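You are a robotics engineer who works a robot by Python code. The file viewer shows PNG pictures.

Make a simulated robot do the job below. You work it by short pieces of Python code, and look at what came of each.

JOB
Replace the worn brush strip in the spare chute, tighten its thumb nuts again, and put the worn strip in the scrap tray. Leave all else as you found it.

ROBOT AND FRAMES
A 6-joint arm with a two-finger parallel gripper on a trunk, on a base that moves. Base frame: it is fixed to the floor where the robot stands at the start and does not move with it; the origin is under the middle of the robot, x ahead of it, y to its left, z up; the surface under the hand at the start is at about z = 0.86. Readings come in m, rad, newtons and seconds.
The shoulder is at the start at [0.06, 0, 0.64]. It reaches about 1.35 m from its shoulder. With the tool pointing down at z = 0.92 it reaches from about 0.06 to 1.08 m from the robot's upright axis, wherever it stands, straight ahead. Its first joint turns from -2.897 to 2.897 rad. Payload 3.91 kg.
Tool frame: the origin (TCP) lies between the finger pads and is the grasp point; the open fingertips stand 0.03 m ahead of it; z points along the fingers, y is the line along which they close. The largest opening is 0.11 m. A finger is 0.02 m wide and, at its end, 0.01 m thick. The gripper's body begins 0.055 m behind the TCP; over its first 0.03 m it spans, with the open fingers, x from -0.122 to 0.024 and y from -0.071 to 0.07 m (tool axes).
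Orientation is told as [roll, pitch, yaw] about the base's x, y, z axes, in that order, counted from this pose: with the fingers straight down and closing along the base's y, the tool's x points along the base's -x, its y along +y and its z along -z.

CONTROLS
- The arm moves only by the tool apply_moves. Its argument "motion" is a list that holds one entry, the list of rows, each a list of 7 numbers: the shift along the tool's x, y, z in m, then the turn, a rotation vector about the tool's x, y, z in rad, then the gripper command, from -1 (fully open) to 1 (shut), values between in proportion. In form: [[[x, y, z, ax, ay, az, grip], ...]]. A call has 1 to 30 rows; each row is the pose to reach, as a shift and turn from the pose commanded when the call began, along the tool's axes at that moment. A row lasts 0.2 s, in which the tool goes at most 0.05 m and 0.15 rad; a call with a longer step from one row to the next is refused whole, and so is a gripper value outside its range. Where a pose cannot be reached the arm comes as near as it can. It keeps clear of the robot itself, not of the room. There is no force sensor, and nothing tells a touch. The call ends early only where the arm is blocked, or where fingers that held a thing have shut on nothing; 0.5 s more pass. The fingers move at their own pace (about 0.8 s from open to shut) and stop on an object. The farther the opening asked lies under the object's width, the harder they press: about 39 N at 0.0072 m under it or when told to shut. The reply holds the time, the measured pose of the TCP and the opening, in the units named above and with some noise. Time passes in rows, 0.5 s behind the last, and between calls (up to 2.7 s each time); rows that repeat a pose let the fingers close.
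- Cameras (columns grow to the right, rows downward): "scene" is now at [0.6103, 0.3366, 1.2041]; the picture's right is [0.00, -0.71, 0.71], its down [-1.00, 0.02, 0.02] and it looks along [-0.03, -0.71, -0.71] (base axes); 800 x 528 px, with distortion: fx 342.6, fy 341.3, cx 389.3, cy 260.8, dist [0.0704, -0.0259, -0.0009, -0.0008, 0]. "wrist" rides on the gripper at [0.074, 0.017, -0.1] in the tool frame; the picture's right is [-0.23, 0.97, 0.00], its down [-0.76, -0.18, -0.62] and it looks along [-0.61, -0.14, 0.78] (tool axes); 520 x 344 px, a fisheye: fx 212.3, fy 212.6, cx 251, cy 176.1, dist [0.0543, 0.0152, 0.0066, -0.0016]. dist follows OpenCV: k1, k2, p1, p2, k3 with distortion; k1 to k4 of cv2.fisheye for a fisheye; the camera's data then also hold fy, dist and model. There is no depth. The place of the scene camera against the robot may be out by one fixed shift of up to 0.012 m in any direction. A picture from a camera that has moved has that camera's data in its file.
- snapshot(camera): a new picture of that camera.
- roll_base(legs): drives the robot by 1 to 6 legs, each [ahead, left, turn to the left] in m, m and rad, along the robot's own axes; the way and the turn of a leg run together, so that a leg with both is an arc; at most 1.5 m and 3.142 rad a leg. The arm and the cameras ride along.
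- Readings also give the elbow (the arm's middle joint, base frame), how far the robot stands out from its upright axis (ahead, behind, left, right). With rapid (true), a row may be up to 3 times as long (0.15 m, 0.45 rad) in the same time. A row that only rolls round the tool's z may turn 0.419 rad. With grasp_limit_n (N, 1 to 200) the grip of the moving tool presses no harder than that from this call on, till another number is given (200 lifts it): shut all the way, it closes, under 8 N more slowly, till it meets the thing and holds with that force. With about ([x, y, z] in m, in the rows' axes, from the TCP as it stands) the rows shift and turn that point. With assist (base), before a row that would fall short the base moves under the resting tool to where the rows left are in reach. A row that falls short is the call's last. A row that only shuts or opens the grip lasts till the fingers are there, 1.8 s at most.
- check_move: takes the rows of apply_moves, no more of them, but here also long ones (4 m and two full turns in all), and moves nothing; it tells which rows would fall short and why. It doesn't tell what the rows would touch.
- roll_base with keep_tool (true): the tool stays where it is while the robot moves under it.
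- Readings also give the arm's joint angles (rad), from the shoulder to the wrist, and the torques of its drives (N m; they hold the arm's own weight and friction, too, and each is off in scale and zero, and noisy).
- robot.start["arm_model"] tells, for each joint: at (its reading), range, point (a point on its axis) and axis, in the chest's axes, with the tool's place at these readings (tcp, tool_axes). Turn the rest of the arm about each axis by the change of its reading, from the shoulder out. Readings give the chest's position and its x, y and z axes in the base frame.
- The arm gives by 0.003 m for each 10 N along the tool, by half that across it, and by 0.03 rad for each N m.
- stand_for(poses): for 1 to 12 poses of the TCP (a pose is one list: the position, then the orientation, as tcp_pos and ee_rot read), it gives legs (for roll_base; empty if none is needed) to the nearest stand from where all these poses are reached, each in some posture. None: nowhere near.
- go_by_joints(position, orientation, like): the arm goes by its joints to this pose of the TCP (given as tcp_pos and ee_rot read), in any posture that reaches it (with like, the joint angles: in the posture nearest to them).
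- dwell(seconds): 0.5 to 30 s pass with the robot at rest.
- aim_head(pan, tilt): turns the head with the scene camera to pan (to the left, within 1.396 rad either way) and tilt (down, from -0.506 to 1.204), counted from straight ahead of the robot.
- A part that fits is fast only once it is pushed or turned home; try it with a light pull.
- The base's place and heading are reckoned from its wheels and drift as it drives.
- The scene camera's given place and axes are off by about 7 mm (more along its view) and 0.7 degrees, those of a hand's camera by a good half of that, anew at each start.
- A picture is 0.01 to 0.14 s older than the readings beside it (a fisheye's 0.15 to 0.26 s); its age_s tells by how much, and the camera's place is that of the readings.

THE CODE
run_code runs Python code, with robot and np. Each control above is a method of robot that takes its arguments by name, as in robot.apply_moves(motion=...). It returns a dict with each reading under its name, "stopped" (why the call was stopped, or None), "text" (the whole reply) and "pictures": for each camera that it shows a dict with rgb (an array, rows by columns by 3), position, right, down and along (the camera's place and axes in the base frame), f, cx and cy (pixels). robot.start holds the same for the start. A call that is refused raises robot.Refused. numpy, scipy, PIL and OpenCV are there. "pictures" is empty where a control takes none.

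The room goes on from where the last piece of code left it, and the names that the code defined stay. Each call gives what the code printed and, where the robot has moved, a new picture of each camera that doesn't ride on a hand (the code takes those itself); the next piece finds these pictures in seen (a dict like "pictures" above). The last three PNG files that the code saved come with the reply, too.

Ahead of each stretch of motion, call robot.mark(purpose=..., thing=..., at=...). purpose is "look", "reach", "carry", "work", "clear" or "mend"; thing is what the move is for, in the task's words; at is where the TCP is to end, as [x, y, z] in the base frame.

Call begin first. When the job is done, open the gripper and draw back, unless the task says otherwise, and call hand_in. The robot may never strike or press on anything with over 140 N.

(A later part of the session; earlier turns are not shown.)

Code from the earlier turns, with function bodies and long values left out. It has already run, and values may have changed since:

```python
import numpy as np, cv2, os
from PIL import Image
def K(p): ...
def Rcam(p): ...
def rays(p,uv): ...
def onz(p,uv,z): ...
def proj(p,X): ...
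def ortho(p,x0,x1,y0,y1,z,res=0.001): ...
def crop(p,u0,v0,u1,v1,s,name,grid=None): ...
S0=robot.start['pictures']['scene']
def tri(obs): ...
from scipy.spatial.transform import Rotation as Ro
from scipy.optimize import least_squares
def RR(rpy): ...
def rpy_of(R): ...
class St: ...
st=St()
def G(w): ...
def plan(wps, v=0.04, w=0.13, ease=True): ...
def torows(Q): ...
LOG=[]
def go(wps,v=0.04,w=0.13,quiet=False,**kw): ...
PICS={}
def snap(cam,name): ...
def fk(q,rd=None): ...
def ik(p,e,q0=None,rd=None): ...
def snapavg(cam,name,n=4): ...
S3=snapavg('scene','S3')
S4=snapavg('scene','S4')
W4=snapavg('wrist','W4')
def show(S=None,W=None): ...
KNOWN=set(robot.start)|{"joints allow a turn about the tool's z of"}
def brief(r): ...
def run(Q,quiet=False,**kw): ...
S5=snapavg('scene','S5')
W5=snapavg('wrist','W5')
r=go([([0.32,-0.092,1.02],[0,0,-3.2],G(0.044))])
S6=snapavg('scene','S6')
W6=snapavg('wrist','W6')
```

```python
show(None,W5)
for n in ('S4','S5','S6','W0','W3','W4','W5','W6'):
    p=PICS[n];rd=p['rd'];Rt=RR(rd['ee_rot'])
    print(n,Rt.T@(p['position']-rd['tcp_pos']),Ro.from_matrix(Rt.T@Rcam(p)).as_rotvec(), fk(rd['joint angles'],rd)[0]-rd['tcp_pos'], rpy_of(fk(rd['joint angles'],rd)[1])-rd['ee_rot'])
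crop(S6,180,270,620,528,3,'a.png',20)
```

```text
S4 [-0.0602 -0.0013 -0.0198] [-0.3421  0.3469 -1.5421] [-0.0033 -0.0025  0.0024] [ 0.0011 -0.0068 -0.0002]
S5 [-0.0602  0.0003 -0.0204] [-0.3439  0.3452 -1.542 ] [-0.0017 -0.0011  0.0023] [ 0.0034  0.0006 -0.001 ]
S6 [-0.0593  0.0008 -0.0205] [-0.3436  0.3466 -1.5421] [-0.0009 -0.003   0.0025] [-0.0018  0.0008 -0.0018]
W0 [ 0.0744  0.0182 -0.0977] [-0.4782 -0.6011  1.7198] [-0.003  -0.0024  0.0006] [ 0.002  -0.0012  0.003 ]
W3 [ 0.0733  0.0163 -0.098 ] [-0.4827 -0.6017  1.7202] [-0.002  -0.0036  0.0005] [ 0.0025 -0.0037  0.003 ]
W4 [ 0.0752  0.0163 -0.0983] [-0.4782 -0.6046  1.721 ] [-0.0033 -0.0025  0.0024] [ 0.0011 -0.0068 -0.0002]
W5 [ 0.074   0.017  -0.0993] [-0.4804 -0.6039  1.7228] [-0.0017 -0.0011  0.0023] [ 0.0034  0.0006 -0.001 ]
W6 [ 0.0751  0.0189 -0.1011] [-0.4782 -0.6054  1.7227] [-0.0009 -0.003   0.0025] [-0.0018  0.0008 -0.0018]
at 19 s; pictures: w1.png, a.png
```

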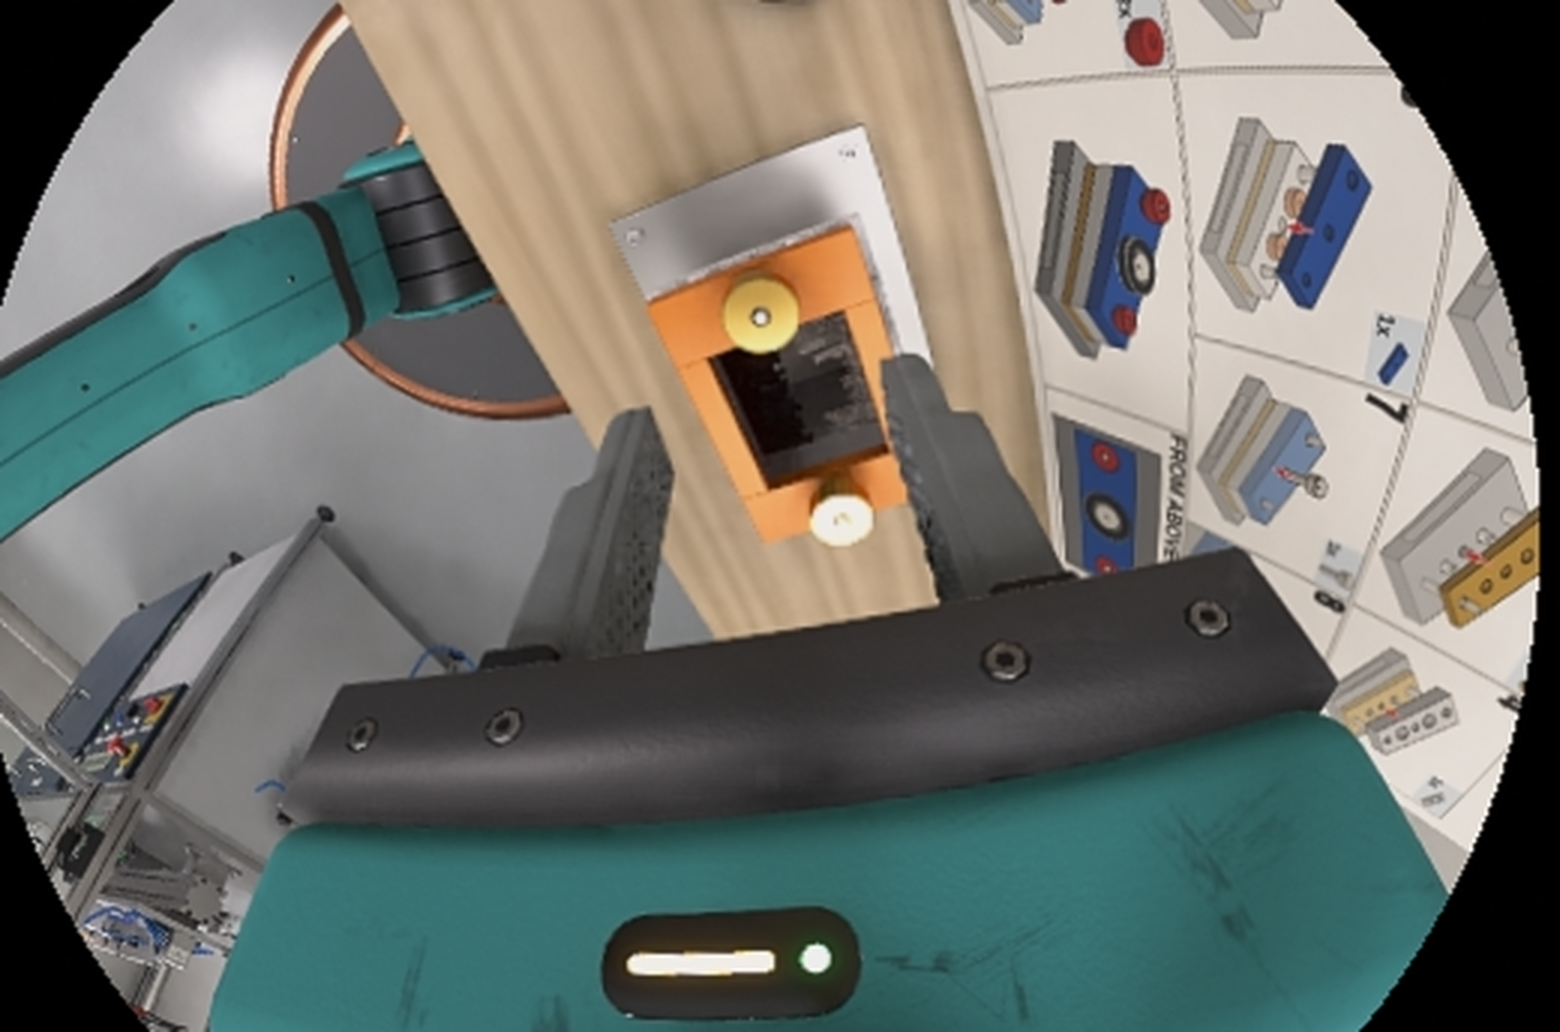

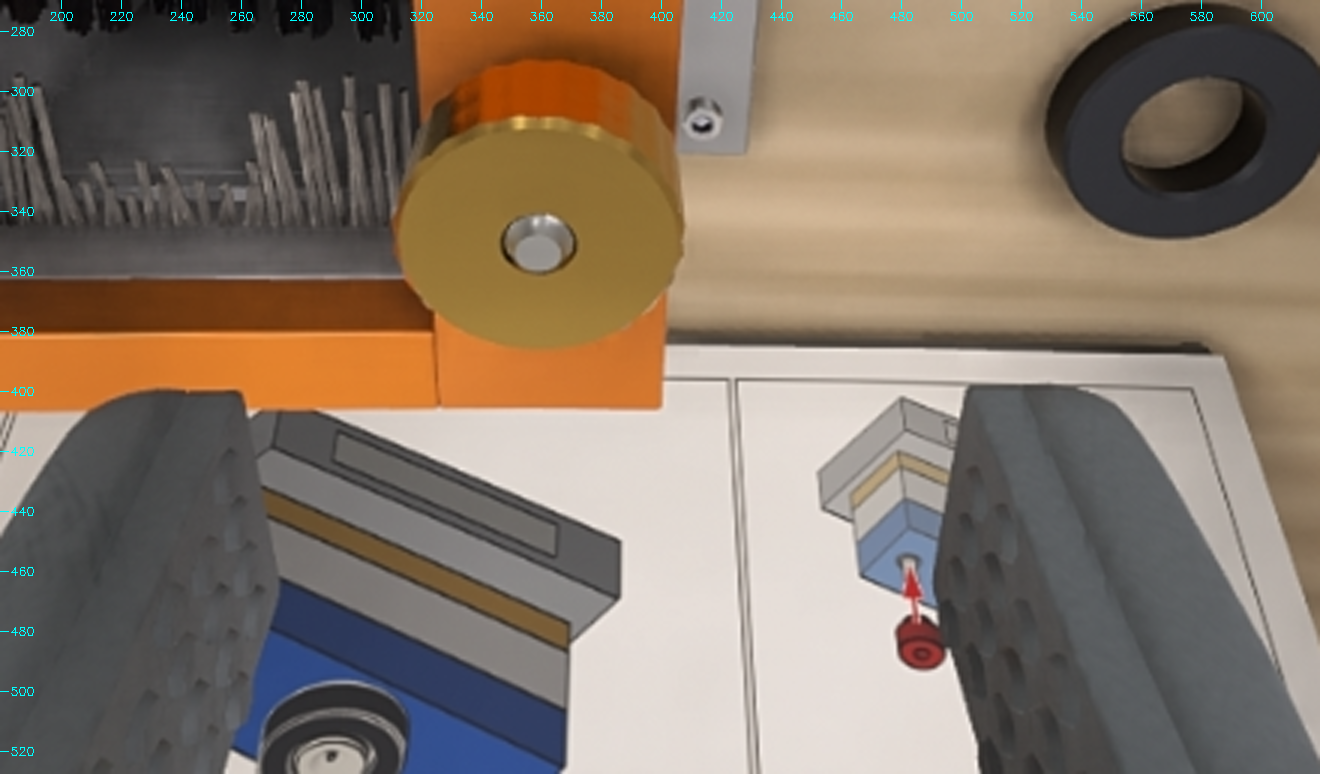

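```python
def U(d,s): return {k:((v[0]+.5)/s-.5,(v[1]+.5)/s-.5) for k,v in d.items()}
OBS={}
OBS['S4']=U(dict(FL=(596,333),FR=(1055,144),NR=(1107,441),NL=(714,574),iFL=(711,339),iFR=(951,243),iNR=(1002,437),iNL=(782,514),bFL=(566,246),bFR=(1011,50),sFL=(599,264),sFR=(990,94),nL=(695,469),nR=(1053,338),c2=(133,319),c1i=(199,190),eFL=(689,296),eFR=(941,191),eNR=(1011,474),eNL=(793,547),
  f_mp=(357,722),f_pp=(401,868),f_mm=(1042,716),f_pm=(1014,864)),2)
OBS['S5']=U(dict(FL=(589,582),NL=(927,539),iFL=(611,468),iNL=(861,433),iFR=(512,106),iNR=(830,54),eFR=(444,116),eNR=(901,41),eFL=(558,475),eNL=(920,428),bNL=(948,473),nL=(743,543),c2=(618,840),c1i=(522,766),
  f_mp=(409,782),f_pp=(446,917),f_mm=(968,775),f_pm=(947,912)),2)
OBS['S6']=U(dict(NL=(822,393),FL=(801,811),FR=(107,816),iNL=(627,472),iNR=(132,462),iFR=(254,765),iFL=(649,762),eNR=(96,373),eNL=(626,389),eFR=(268,814),eFL=(652,810),bNR=(169,166),bNL=(896,197),bFL=(858,642),sNR=(214,215),sNL=(854,241),sFL=(828,621),nL=(719,702),c2=(1339,729),c1i=(1155,799),
  f_mp=(521,802),f_pp=(546,927),f_mm=(1005,797),f_pm=(983,923)),2)
OBS['W4']=U(dict(NL=(767,142),FL=(864,293),NR=(542,307),FR=(650,428),iNL=(724,203),iFL=(795,304),iNR=(607,290),iFR=(677,380),bNL=(772,65),bFL=(893,263),bNR=(528,243),sNL=(766,89),sFL=(872,257),nL=(792,247),nR=(609,369),c2=(1156,179),f_pm=(634,413),f_mm=(657,475),f_pp=(902,355)),3)
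OBS['W5']=U(dict(NL=(648,305),FL=(852,226),NR=(765,543),iNL=(707,358),iFL=(845,311),iNR=(770,487),iFR=(889,451),bNL=(611,222),bFL=(862,124),sNL=(634,236),sFL=(848,152),nL=(761,316),nR=(842,519),f_pm=(649,407),f_mm=(674,470),f_pp=(882,358)),3)
OBS['W6']=U(dict(FL=(721,234),FR=(1139,181),NR=(1119,416),NL=(772,467),iFL=(824,257),iFR=(1054,230),iNR=(1048,396),iNL=(848,425),bFL=(661,135),bFR=(1076,78),bNL=(729,411),sFL=(690,154),sFR=(1055,103),nL=(795,378),nR=(1119,334),c2=(297,184),c1i=(367,80),f_pm=(661,405),f_mm=(686,468),f_pp=(866,361)),3)
def rv(v): return Ro.from_rotvec(v).as_matrix()
def mkcam(p,pos,R):
    q=dict(p); q['position']=pos; q['right'],q['down'],q['along']=R.T; return q
S_NOM=np.array([-0.06,0,-0.0203,-0.3432,0.3462,-1.5421]); W_NOM=np.array([0.0745,0.0172,-0.0995,-0.4795,-0.6035,1.7215])
def BA(OBS,sp=0.0007,sr=0.003,verbose=True):
    ids=sorted({n[1:] for n in OBS}); names=sorted({k for o in OBS.values() for k in o if not k.startswith('f_')})
    names=[k for k in names if sum(k in o for o in OBS.values())>1]
    X0=np.array([tri([(PICS[n],o[k]) for n,o in OBS.items() if k in o])[0] for k in names])
    x0=np.r_[np.zeros(18),0.008,0.03,0,np.zeros(6*len(ids)),X0.ravel()]
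    def un(x):
        cams={};H={}
        for i,k in enumerate(ids):
            d=x[21+6*i:27+6*i]; rd=PICS['S'+k]['rd']; t=np.array(rd['tcp_pos'])+d[:3]; R=rv(d[3:])@RR(rd['ee_rot']); H[k]=(t,R,rd['grip_width'])
            cams['S'+k]=mkcam(PICS['S'+k],t+R@(S_NOM[:3]+x[:3])+x[12:15],rv(x[15:18])@R@rv(x[3:6])@rv(S_NOM[3:]))
            cams['W'+k]=mkcam(PICS['W'+k],t+R@(W_NOM[:3]+x[6:9]),R@rv(x[9:12])@rv(W_NOM[3:]))
        return cams,H,dict(zip(names,x[21+6*len(ids):].reshape(-1,3)))
    def res(x,det=False):
        cams,H,P=un(x); out=[];lab=[]
        for n,o in OBS.items():
            t,R,w=H[n[1:]]; ks=[k for k in o if k in P or k.startswith('f_')]
            Xs=[P[k] if k in P else t+R@np.array([x[18]*(1 if k[2]=='p' else -1),(w/2+x[20])*(1 if k[3]=='p' else -1),x[19]]) for k in ks]
            e=proj(cams[n],Xs)-np.array([o[k] for k in ks]); sg=np.array([1.2 if k.startswith('f_') else 0.5 for k in ks])
            out.append((e/sg[:,None]).ravel()); lab+=[(n,k,ee) for k,ee in zip(ks,e)]
        if det: return lab
        pr=np.r_[x[:3]/0.007,x[3:6]/0.012,x[6:9]/0.004,x[9:12]/0.007,x[12:15]/0.008,x[15:18]/0.005,(x[19]-0.03)/0.001,x[20]/0.001,(x[21:21+6*len(ids)].reshape(-1,6)/np.r_[[sp]*3,[sr]*3]).ravel()]
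        return np.r_[np.concatenate(out),pr]
    s=least_squares(res,x0,loss='soft_l1',f_scale=2,x_scale=0.001)
    cams,H,P=un(s.x); lab=res(s.x,True)
    if verbose:
        print('rms',np.sqrt(np.mean([e@e/2 for _,_,e in lab])),[(n,k,e.round(1)) for n,k,e in lab if np.linalg.norm(e)>1.3])
        print('S',s.x[:6],'W',s.x[6:12],'shift',s.x[12:18],'finger',s.x[18:21]); print(s.x[21:21+6*len(ids)].reshape(-1,6))
        for k in names: print(k,P[k])
    return s.x,cams,H,P
cal,cams,H,P=BA(OBS)
```

```text
rms 0.44414920072180525 [('S4', 'f_mp', array([-1.2,  0.6])), ('S5', 'f_pp', array([ 0.4, -1.3])), ('S5', 'f_pm', array([ 0.8, -1.5])), ('W4', 'iNR', array([-1.5,  0. ]))]
S [ 0.0029 -0.0029  0.0004  0.005   0.0032 -0.0003] W [-0.0022 -0.0054 -0.0009  0.0001 -0.0116 -0.0028] shift [-0.0058 -0.0014 -0.0005 -0.0016 -0.0027  0.0001] finger [0.0094 0.03   0.0008]
[[-0.0009 -0.0003 -0.      0.0001  0.0017 -0.0005]
 [-0.0001  0.0009  0.0001 -0.0009 -0.0008  0.0006]
 [ 0.001  -0.0005 -0.0001  0.001   0.0004  0.0002]]
FL [ 0.3556 -0.0894  0.9493]
FR [ 0.346  -0.2044  0.9501]
NL [ 0.2805 -0.0833  0.9493]
NR [ 0.2725 -0.1979  0.9517]
bFL [ 0.3812 -0.0698  0.8641]
bFR [ 0.3679 -0.227   0.8665]
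bNL [ 0.2593 -0.0601  0.8633]
bNR [ 0.2462 -0.2189  0.8624]
c1i [0.4442 0.026  0.8705]
c2 [0.425  0.0846 0.8621]
eFL [ 0.3533 -0.1153  0.9495]
eFR [ 0.348  -0.1788  0.95  ]
eNL [ 0.2785 -0.1088  0.9494]
eNR [ 0.2734 -0.1728  0.9495]
iFL [ 0.3421 -0.1145  0.9497]
iFR [ 0.3369 -0.1775  0.9499]
iNL [ 0.29   -0.1104  0.9496]
iNR [ 0.2849 -0.1736  0.9496]
nL [ 0.3171 -0.0992  0.9656]
nR [ 0.3101 -0.1885  0.9668]
sFL [ 0.3711 -0.0784  0.8671]
sFR [ 0.3597 -0.2181  0.865 ]
sNL [ 0.2675 -0.0703  0.8676]
at 19 s; pictures: none, as the robot has not moved
```

```python
def hand(rd): return np.array(rd['tcp_pos'],float),RR(rd['ee_rot'])
def camat(p,t=None,R=None):
    if t is None: t,R=hand(p['rd'])
    x=cal
    if p['cam']=='scene': return mkcam(p,t+R@(S_NOM[:3]+x[:3])+x[12:15],rv(x[15:18])@R@rv(x[3:6])@rv(S_NOM[3:]))
    return mkcam(p,t+R@(W_NOM[:3]+x[6:9]),R@rv(x[9:12])@rv(W_NOM[3:]))
def pair(k,n=3):
    return snapavg('scene','S%s'%k,n),snapavg('wrist','W%s'%k,n)
print('nut dia',np.linalg.norm(np.diff(onz(cams['S6'],[(312,350),(407,350)],0.965),axis=0)))
nL=np.array([0.3171,-0.0992]); nR=np.array([0.3100,-0.1888])
robot.mark(purpose='reach',thing='left thumb nut',at=[*nL,0.9835])
r=go([([*(nL+[0.0007,0.0003]),1.005],None,None),([*(nL+[0.0007,0.0003]),0.9845],None,None)],v=0.012)
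S7,W7=pair(7); show(S7,W7)
```

```text
nut dia 0.025259187420674813
t 20.1 tcp [0.3173, -0.1006, 0.984] rot [-0.006, -0.003, 3.086] w 0.0453 stopped None
  cmd [ 0.3178 -0.0989  0.9845] [ 0.   0.  -3.2]  q [0.375, -0.552, 0.0, 2.168, 0.003, 1.531, 2.822]  tq [0.1, 6.5, 0.86, -19.01, 0.22, 0.16, 0.11]
at 20 s; pictures: scene, s1.png, w1.png
```

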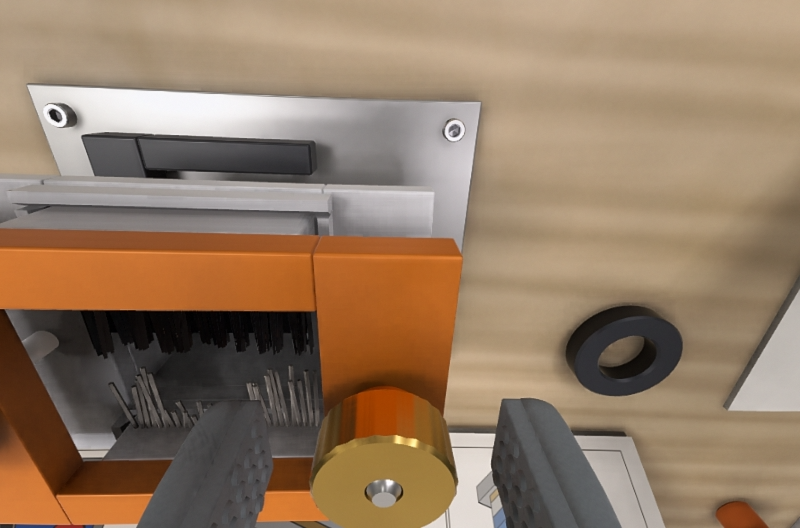

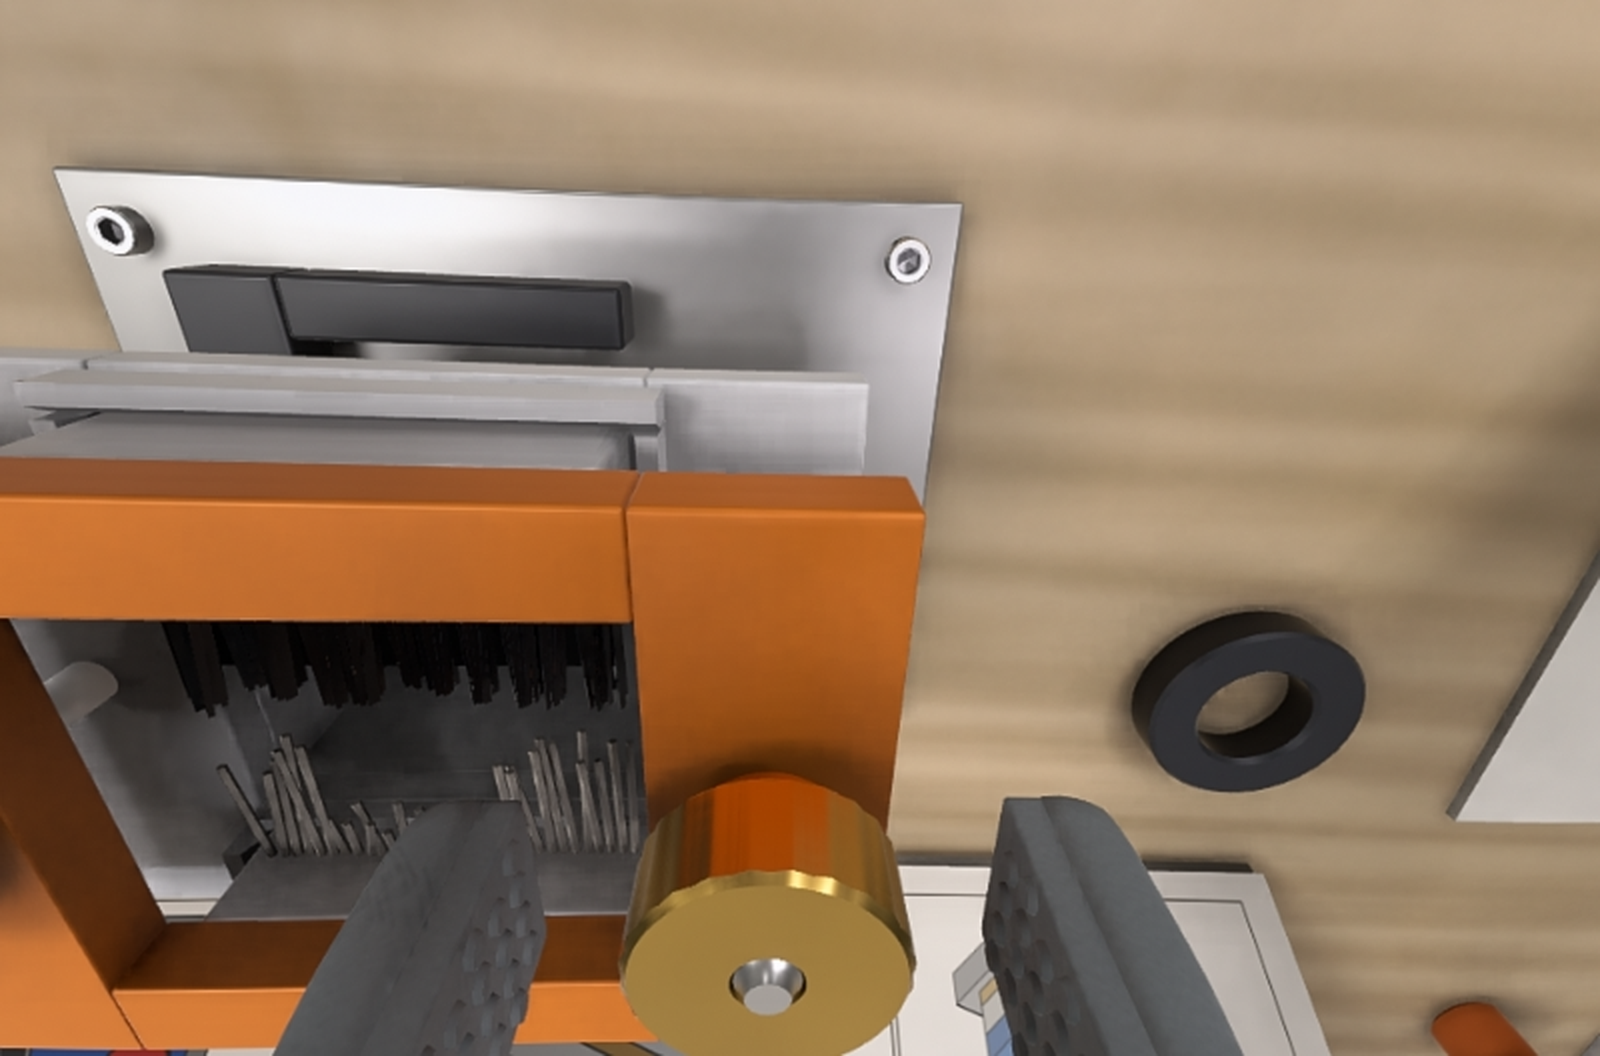

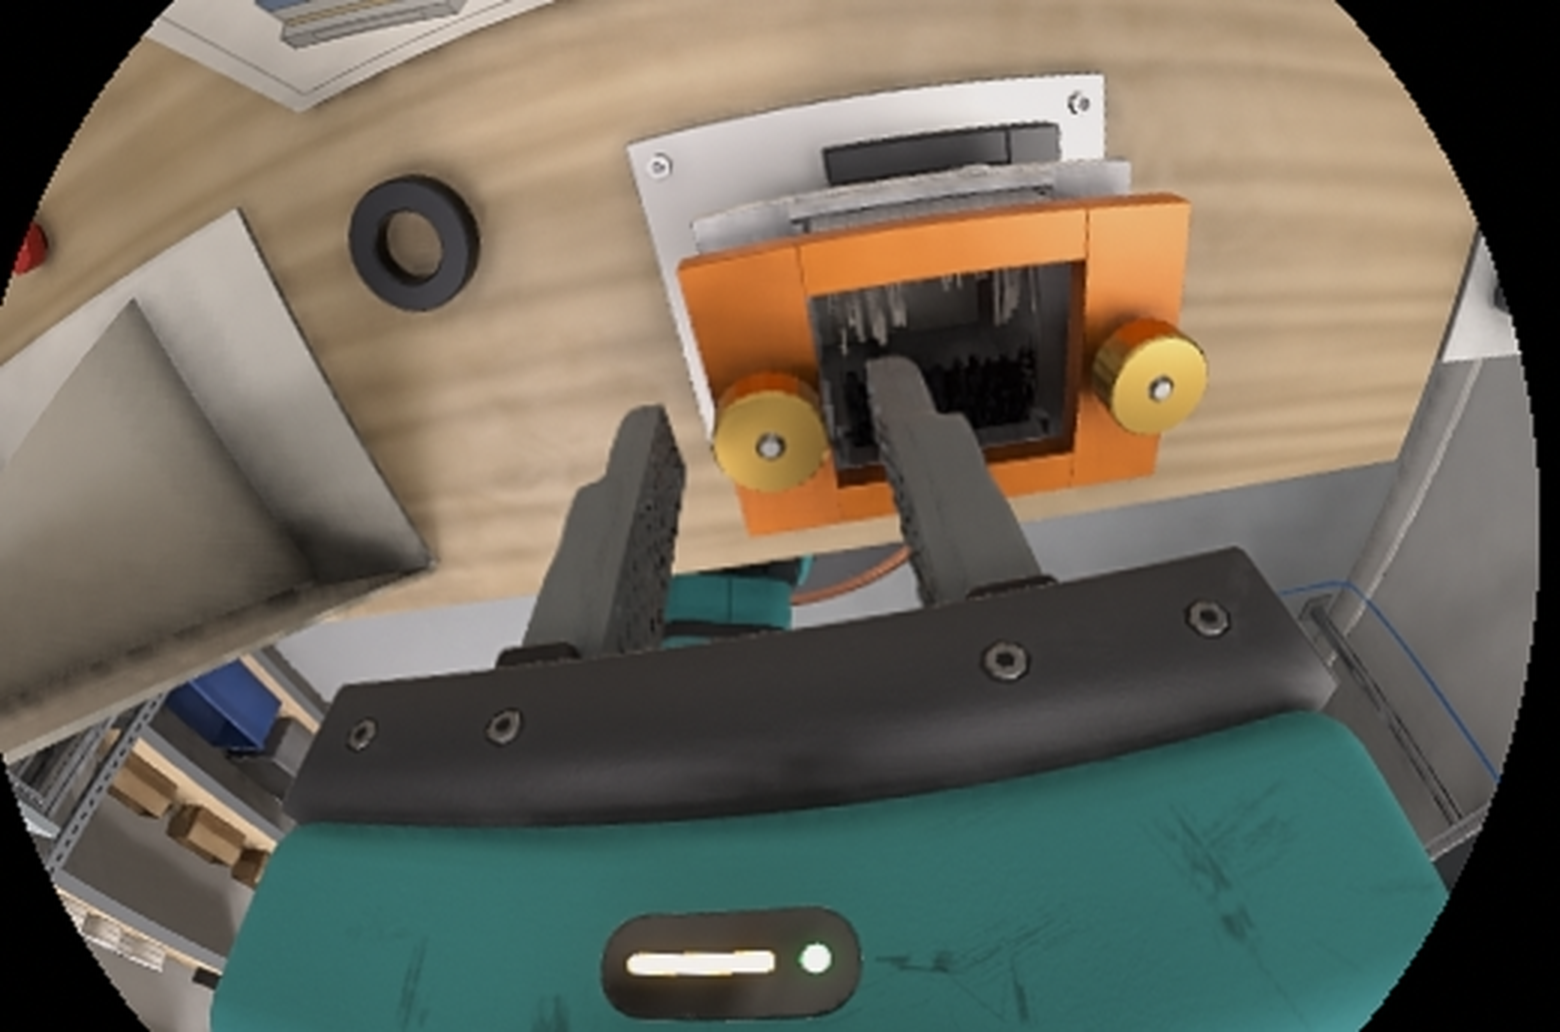

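```python
OBS['S7']=U(dict(NL=(924,515),iNL=(632,622),iNR=(5,618),iFR=(113,991),eNL=(627,509),bNR=(54,169),bNL=(962,205),sNR=(111,230),sNL=(908,261),nL=(768,986),c2=(1456,820),c1i=(1242,902),
  f_mp=(521,802),f_pp=(546,927),f_mm=(1005,797),f_pm=(983,923)),2)
OBS['W7']=U(dict(FL=(678,269),FR=(1190,203),NR=(1154,474),NL=(750,536),iFL=(807,296),iFR=(1085,260),iNR=(1074,451),iNL=(836,488),eFL=(799,247),eFR=(1087,210),bFL=(627,145),bFR=(1103,74),sFL=(659,166),sFR=(1079,103),nL=(770,445),nR=(1161,388),c2=(238,208),c1i=(305,93),f_pm=(661,405),f_mm=(686,468),f_pp=(866,361)),3)
cal,cams,H,P=BA(OBS)
t,R,w=H['7']; print('nut in hand',R.T@(P['nL']-t), t)
crop(S7,220,370,540,528,5,'a.png',20)
crop(W7,190,100,330,200,10,'b.png',10)
```

```text
rms 2.927140072478188 [('S4', 'f_pm', array([ 0.2, -1.7])), ('S5', 'iNR', array([-1.5,  0.6])), ('S5', 'f_pp', array([ 0.2, -1.3])), ('S5', 'f_pm', array([ 1. , -1.7])), ('S6', 'iNR', array([ 1.8, -0.2])), ('S6', 'iFR', array([-1.7, -0.3])), ('W4', 'iNR', array([-1.4,  0.1])), ('S7', 'iNR', array([-51.3,  -0.5]))]
S [ 0.0029 -0.0029  0.0007  0.0048  0.003   0.0001] W [-0.0027 -0.005  -0.0009  0.0017 -0.0092 -0.0011] shift [-0.0057 -0.0013 -0.0001 -0.0028 -0.0014 -0.    ] finger [0.0093 0.03   0.0009]
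[[-0.0008 -0.0004 -0.0001 -0.0004  0.0018  0.0006]
 [-0.0001  0.0006  0.0002 -0.0009 -0.0009  0.0012]
 [ 0.001  -0.0008 -0.0001  0.0017  0.0019 -0.0001]
 [-0.0001  0.0006 -0.     -0.0008 -0.0015 -0.0013]]
FL [ 0.3556 -0.0897  0.9492]
FR [ 0.346  -0.2049  0.95  ]
NL [ 0.2805 -0.0836  0.9493]
NR [ 0.2723 -0.1984  0.9515]
bFL [ 0.381  -0.0702  0.8636]
bFR [ 0.3679 -0.2279  0.8652]
bNL [ 0.2589 -0.0603  0.8624]
bNR [ 0.2458 -0.2167  0.8662]
c1i [0.4437 0.0252 0.8709]
c2 [0.4245 0.0837 0.8623]
eFL [ 0.3532 -0.1156  0.9495]
eFR [ 0.348  -0.1792  0.9499]
eNL [ 0.2784 -0.1092  0.9493]
eNR [ 0.2733 -0.1732  0.9495]
iFL [ 0.342  -0.1148  0.9496]
iFR [ 0.3367 -0.178   0.9501]
iNL [ 0.2899 -0.1106  0.9494]
iNR [ 0.2851 -0.1741  0.9491]
nL [ 0.3171 -0.0994  0.9658]
nR [ 0.31   -0.1889  0.9666]
sFL [ 0.371  -0.0787  0.8666]
sFR [ 0.3596 -0.219   0.8637]
sNL [ 0.2673 -0.0705  0.8663]
sNR [ 0.2556 -0.2082  0.8705]
nut in hand [-0.0001 -0.0005  0.0182] [ 0.3172 -0.1     0.984 ]
at 20 s; pictures: a.png, b.png
```

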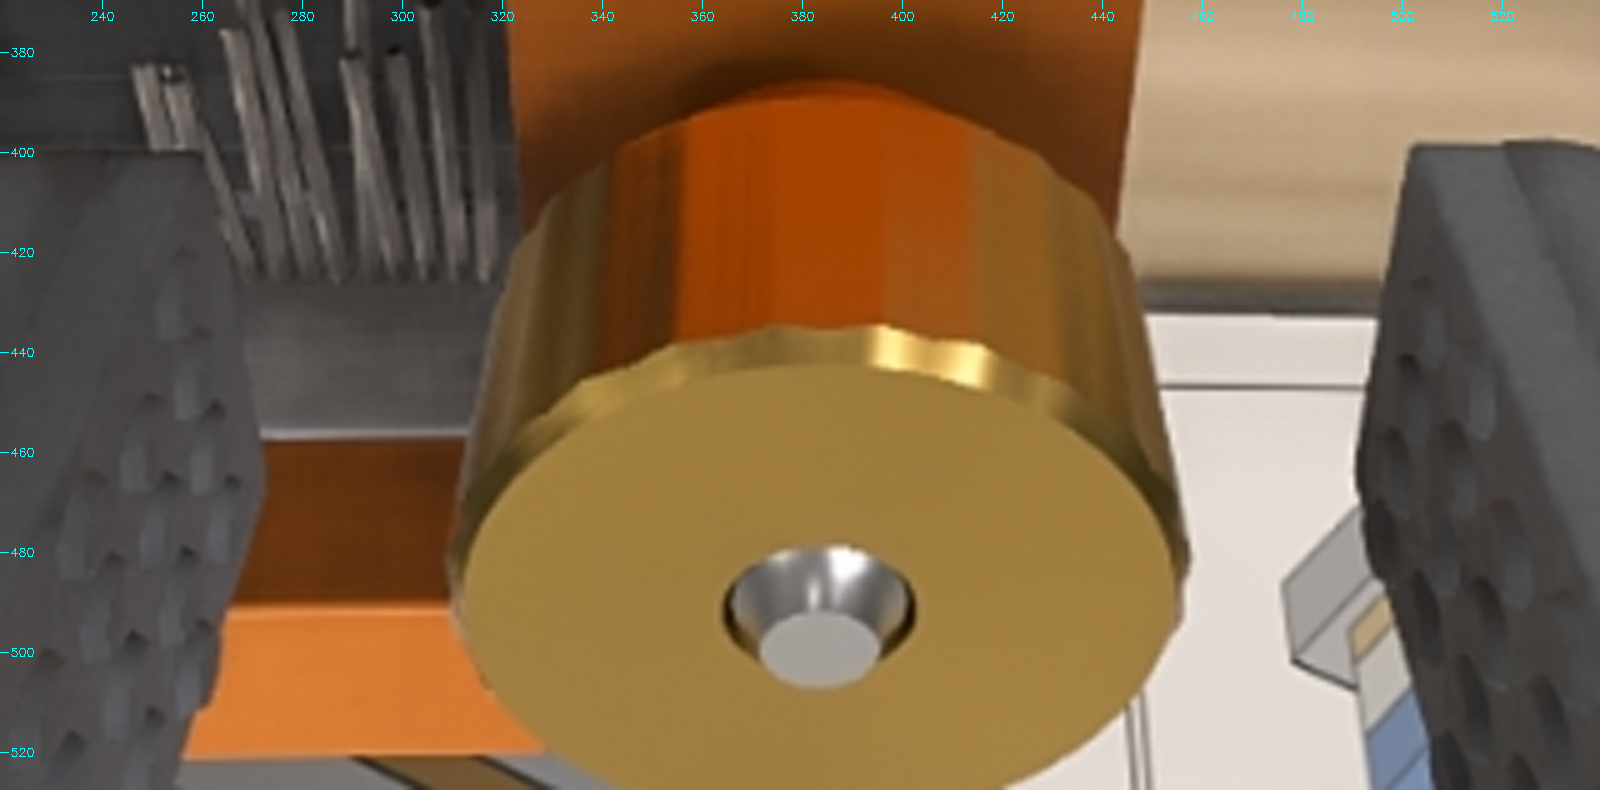

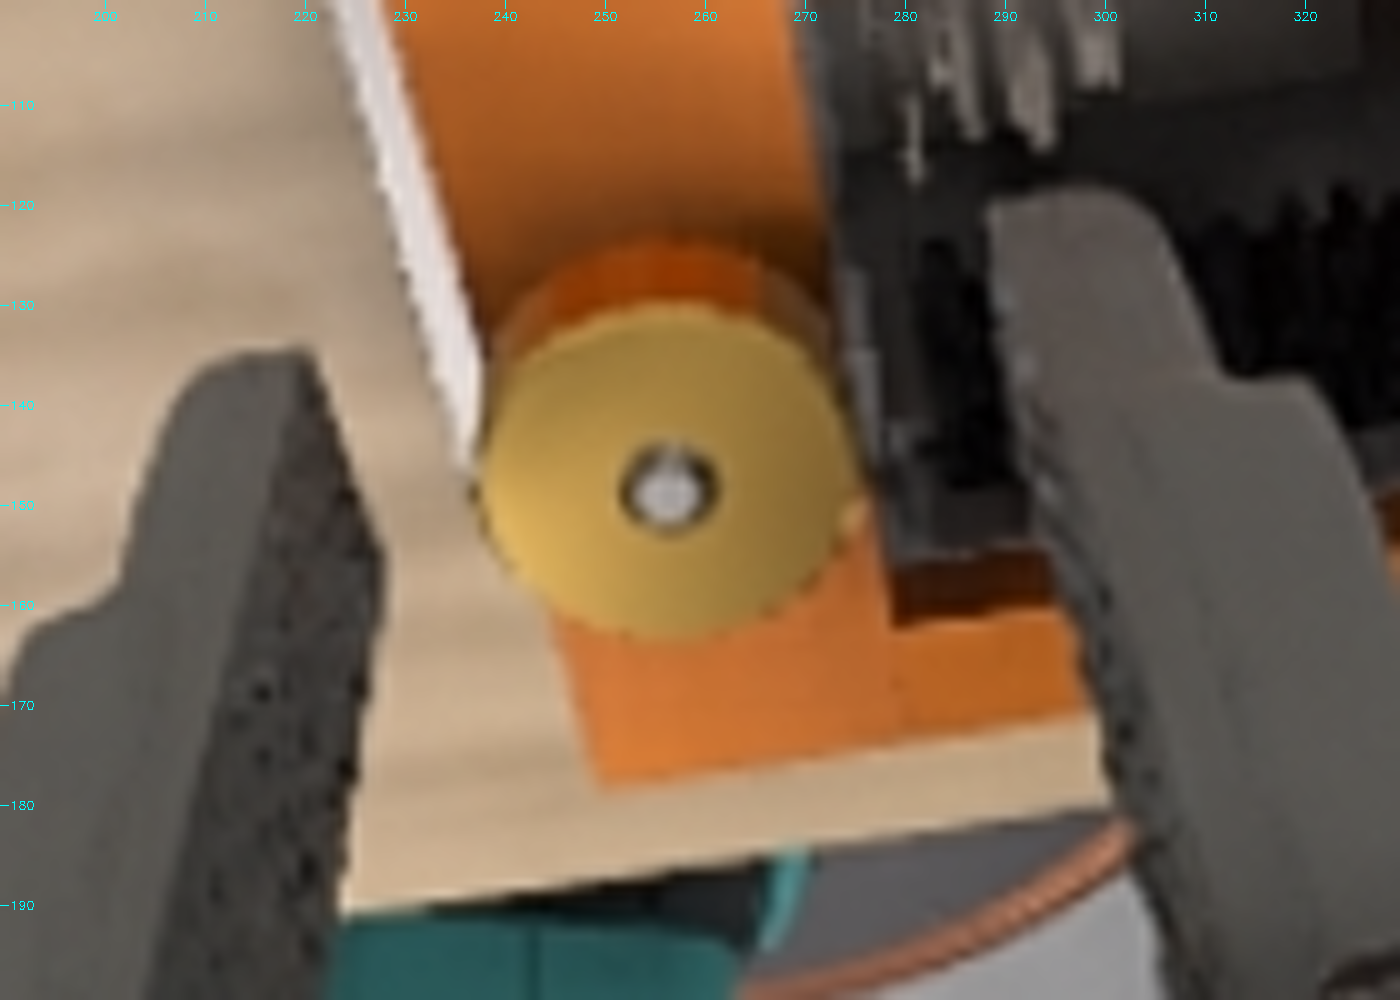

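```python
del OBS['S7']['iNR']; cal,cams,H,P=BA(OBS,verbose=False); print(cal[:21])
def row(p=None,e=None,g=None): return np.r_[st.p if p is None else p, st.e if e is None else e, st.g if g is None else g]
def spin(q0,dyaw,dz=0.0,step=0.4,g=None):
    n=int(np.ceil(abs(dyaw)/step+1)); w=np.ones(n)
    if n>2: w[0]=w[-1]=0.5
    s=np.cumsum(w)/w.sum(); Q=np.tile(q0,(n,1)); Q[:,5]+=s*dyaw; Q[:,2]+=s*dz
    if g is not None: Q[:,6]=g
    return Q
robot.mark(purpose='work',thing='left thumb nut',at=[*nL,0.985])
q0=row(g=1.0)
Q=np.vstack([q0,spin(q0,2.85,0.0,0.3)])
r=run(Q)
S8,W8=pair(8)
def close(S,W):
    a=cv2.resize(S['rgb'][300:528,220:560],None,fx=4,fy=4,interpolation=cv2.INTER_CUBIC)
    crop(S,220,300,560,528,4,'a.png',20); crop(W,190,100,330,200,8,'b.png',10)
close(S8,W8)
```

```text
[ 0.0032 -0.0029  0.0011  0.0051  0.0023 -0.0002 -0.003  -0.005  -0.0009
  0.0019 -0.0084 -0.0013 -0.0056 -0.0013  0.0001 -0.0023 -0.0009  0.0001
  0.0093  0.03    0.0008]
t 23.3 tcp [0.3175, -0.0995, 0.984] rot [-0.002, 0.004, -0.347] w 0.0246 stopped None
  cmd [ 0.3178 -0.0989  0.9845] [ 0.    0.   -0.35]  q [0.372, -0.555, 0.0, 2.169, -0.002, 1.529, -0.024]  tq [2.0, 10.27, -0.55, -20.16, -0.16, -0.91, 0.06]
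at 23 s; pictures: scene, a.png, b.png
```

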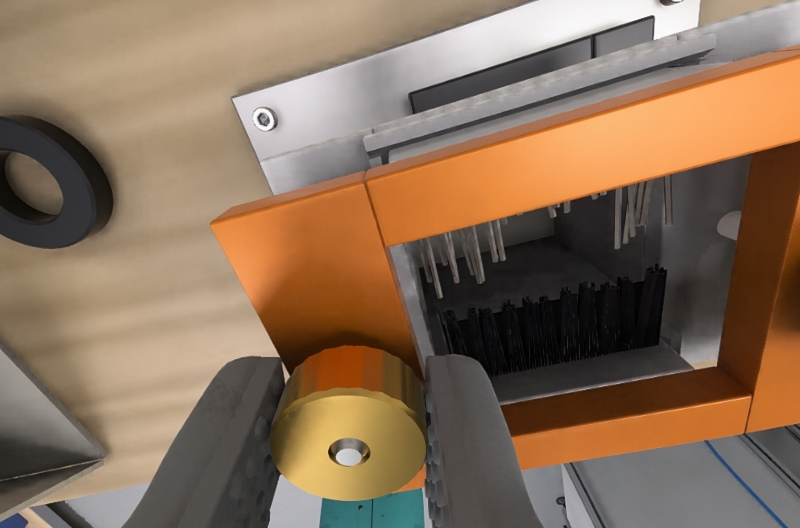

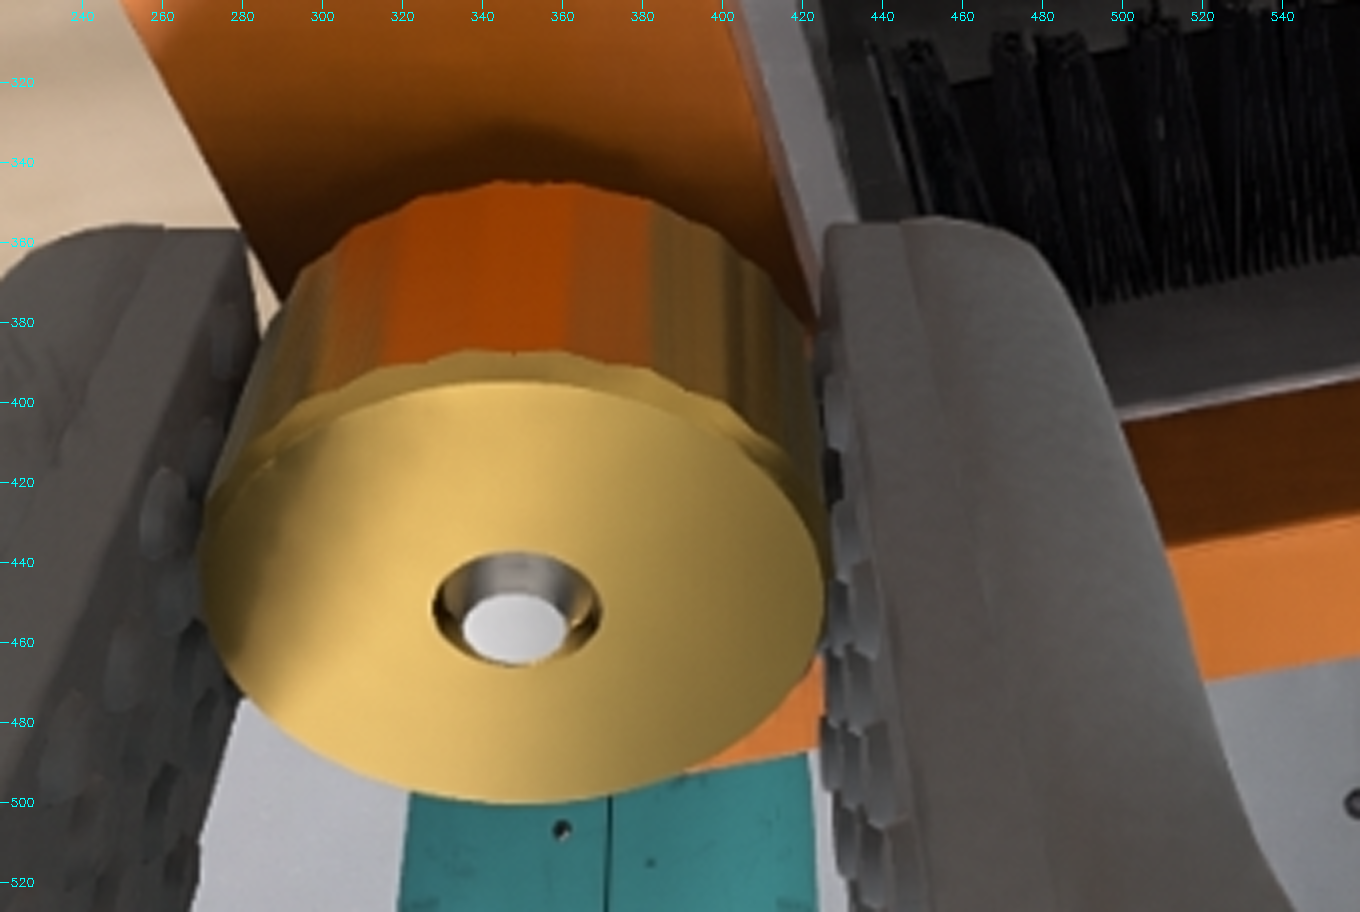

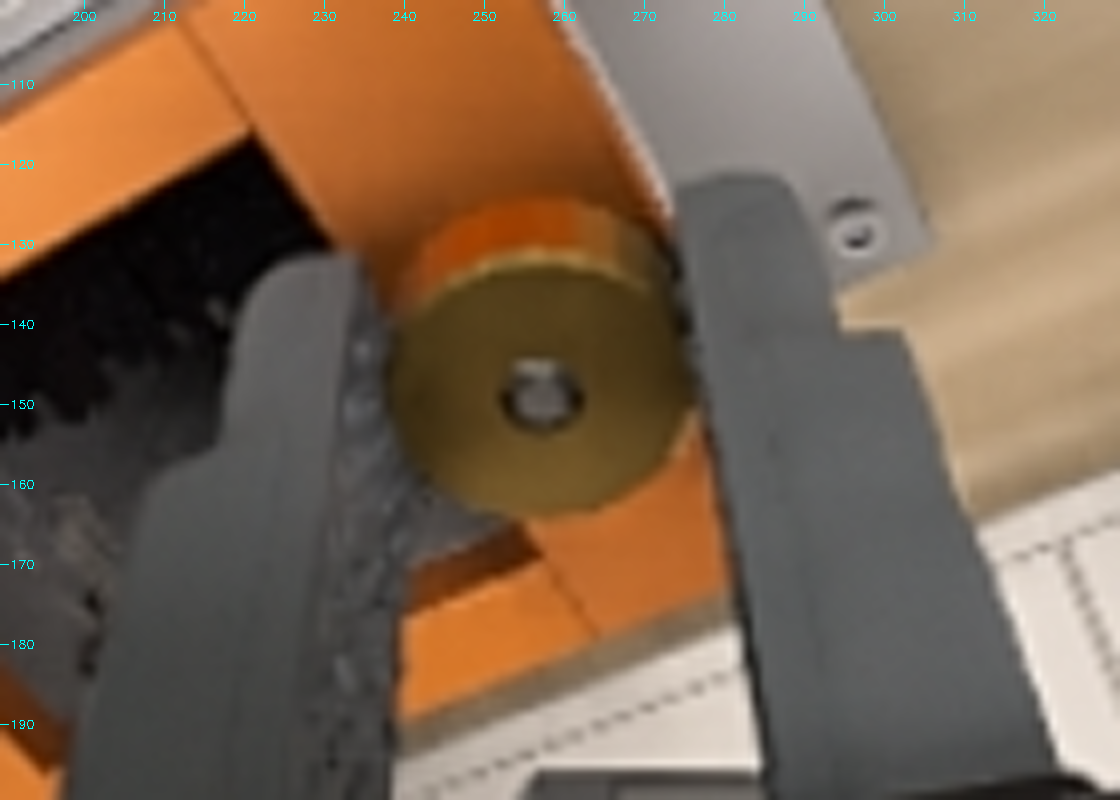

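```python
def spin(q0,dyaw,dz=0.0,step=0.4,g=None):
    # slow first and last rows carry the axial feed; the rows between only roll
    a=abs(dyaw); sg=np.sign(dyaw)
    if a<=0.28: w=np.array([a/2,a/2])
    else:
        n=int(np.ceil((a-0.28)/step)); w=np.r_[0.14,np.full(n,(a-0.28)/n),0.14]
    Q=np.tile(q0,(len(w),1)); Q[:,5]+=sg*np.cumsum(w); Q[:,2]+=dz/2; Q[-1,2]+=dz/2
    if g is not None: Q[:,6]=g
    return Q
r=run(spin(row(),2.85,0.0008))
S9,W9=pair(9)
GO=G(0.034)
q=row(g=GO); Q=np.vstack([q,spin(q,-5.7)]); r=run(Q)
S10,W10=pair(10)
crop(S9,220,300,560,528,4,'a.png',20); crop(S10,220,370,540,528,5,'b.png',20)
```

```text
t 25.7 tcp [0.3178, -0.1, 0.986] rot [-0.001, 0.004, 2.502] w 0.0246 stopped None
  cmd [ 0.3178 -0.0989  0.9853] [0.  0.  2.5]  q [0.374, -0.555, 0.0, 2.169, 0.002, 1.524, -2.875]  tq [-0.44, 8.2, 0.41, -20.22, 0.32, -0.05, 0.07]
t 29.9 tcp [0.3182, -0.1001, 0.9859] rot [0.002, 0.002, 3.083] w 0.034 stopped None
  cmd [ 0.3178 -0.0989  0.9853] [ 0.   0.  -3.2]  q [0.372, -0.555, 0.0, 2.169, 0.0, 1.524, 2.829]  tq [0.38, 8.29, -0.63, -19.45, 0.29, 0.07, 0.13]
at 30 s; pictures: scene, a.png, b.png
```

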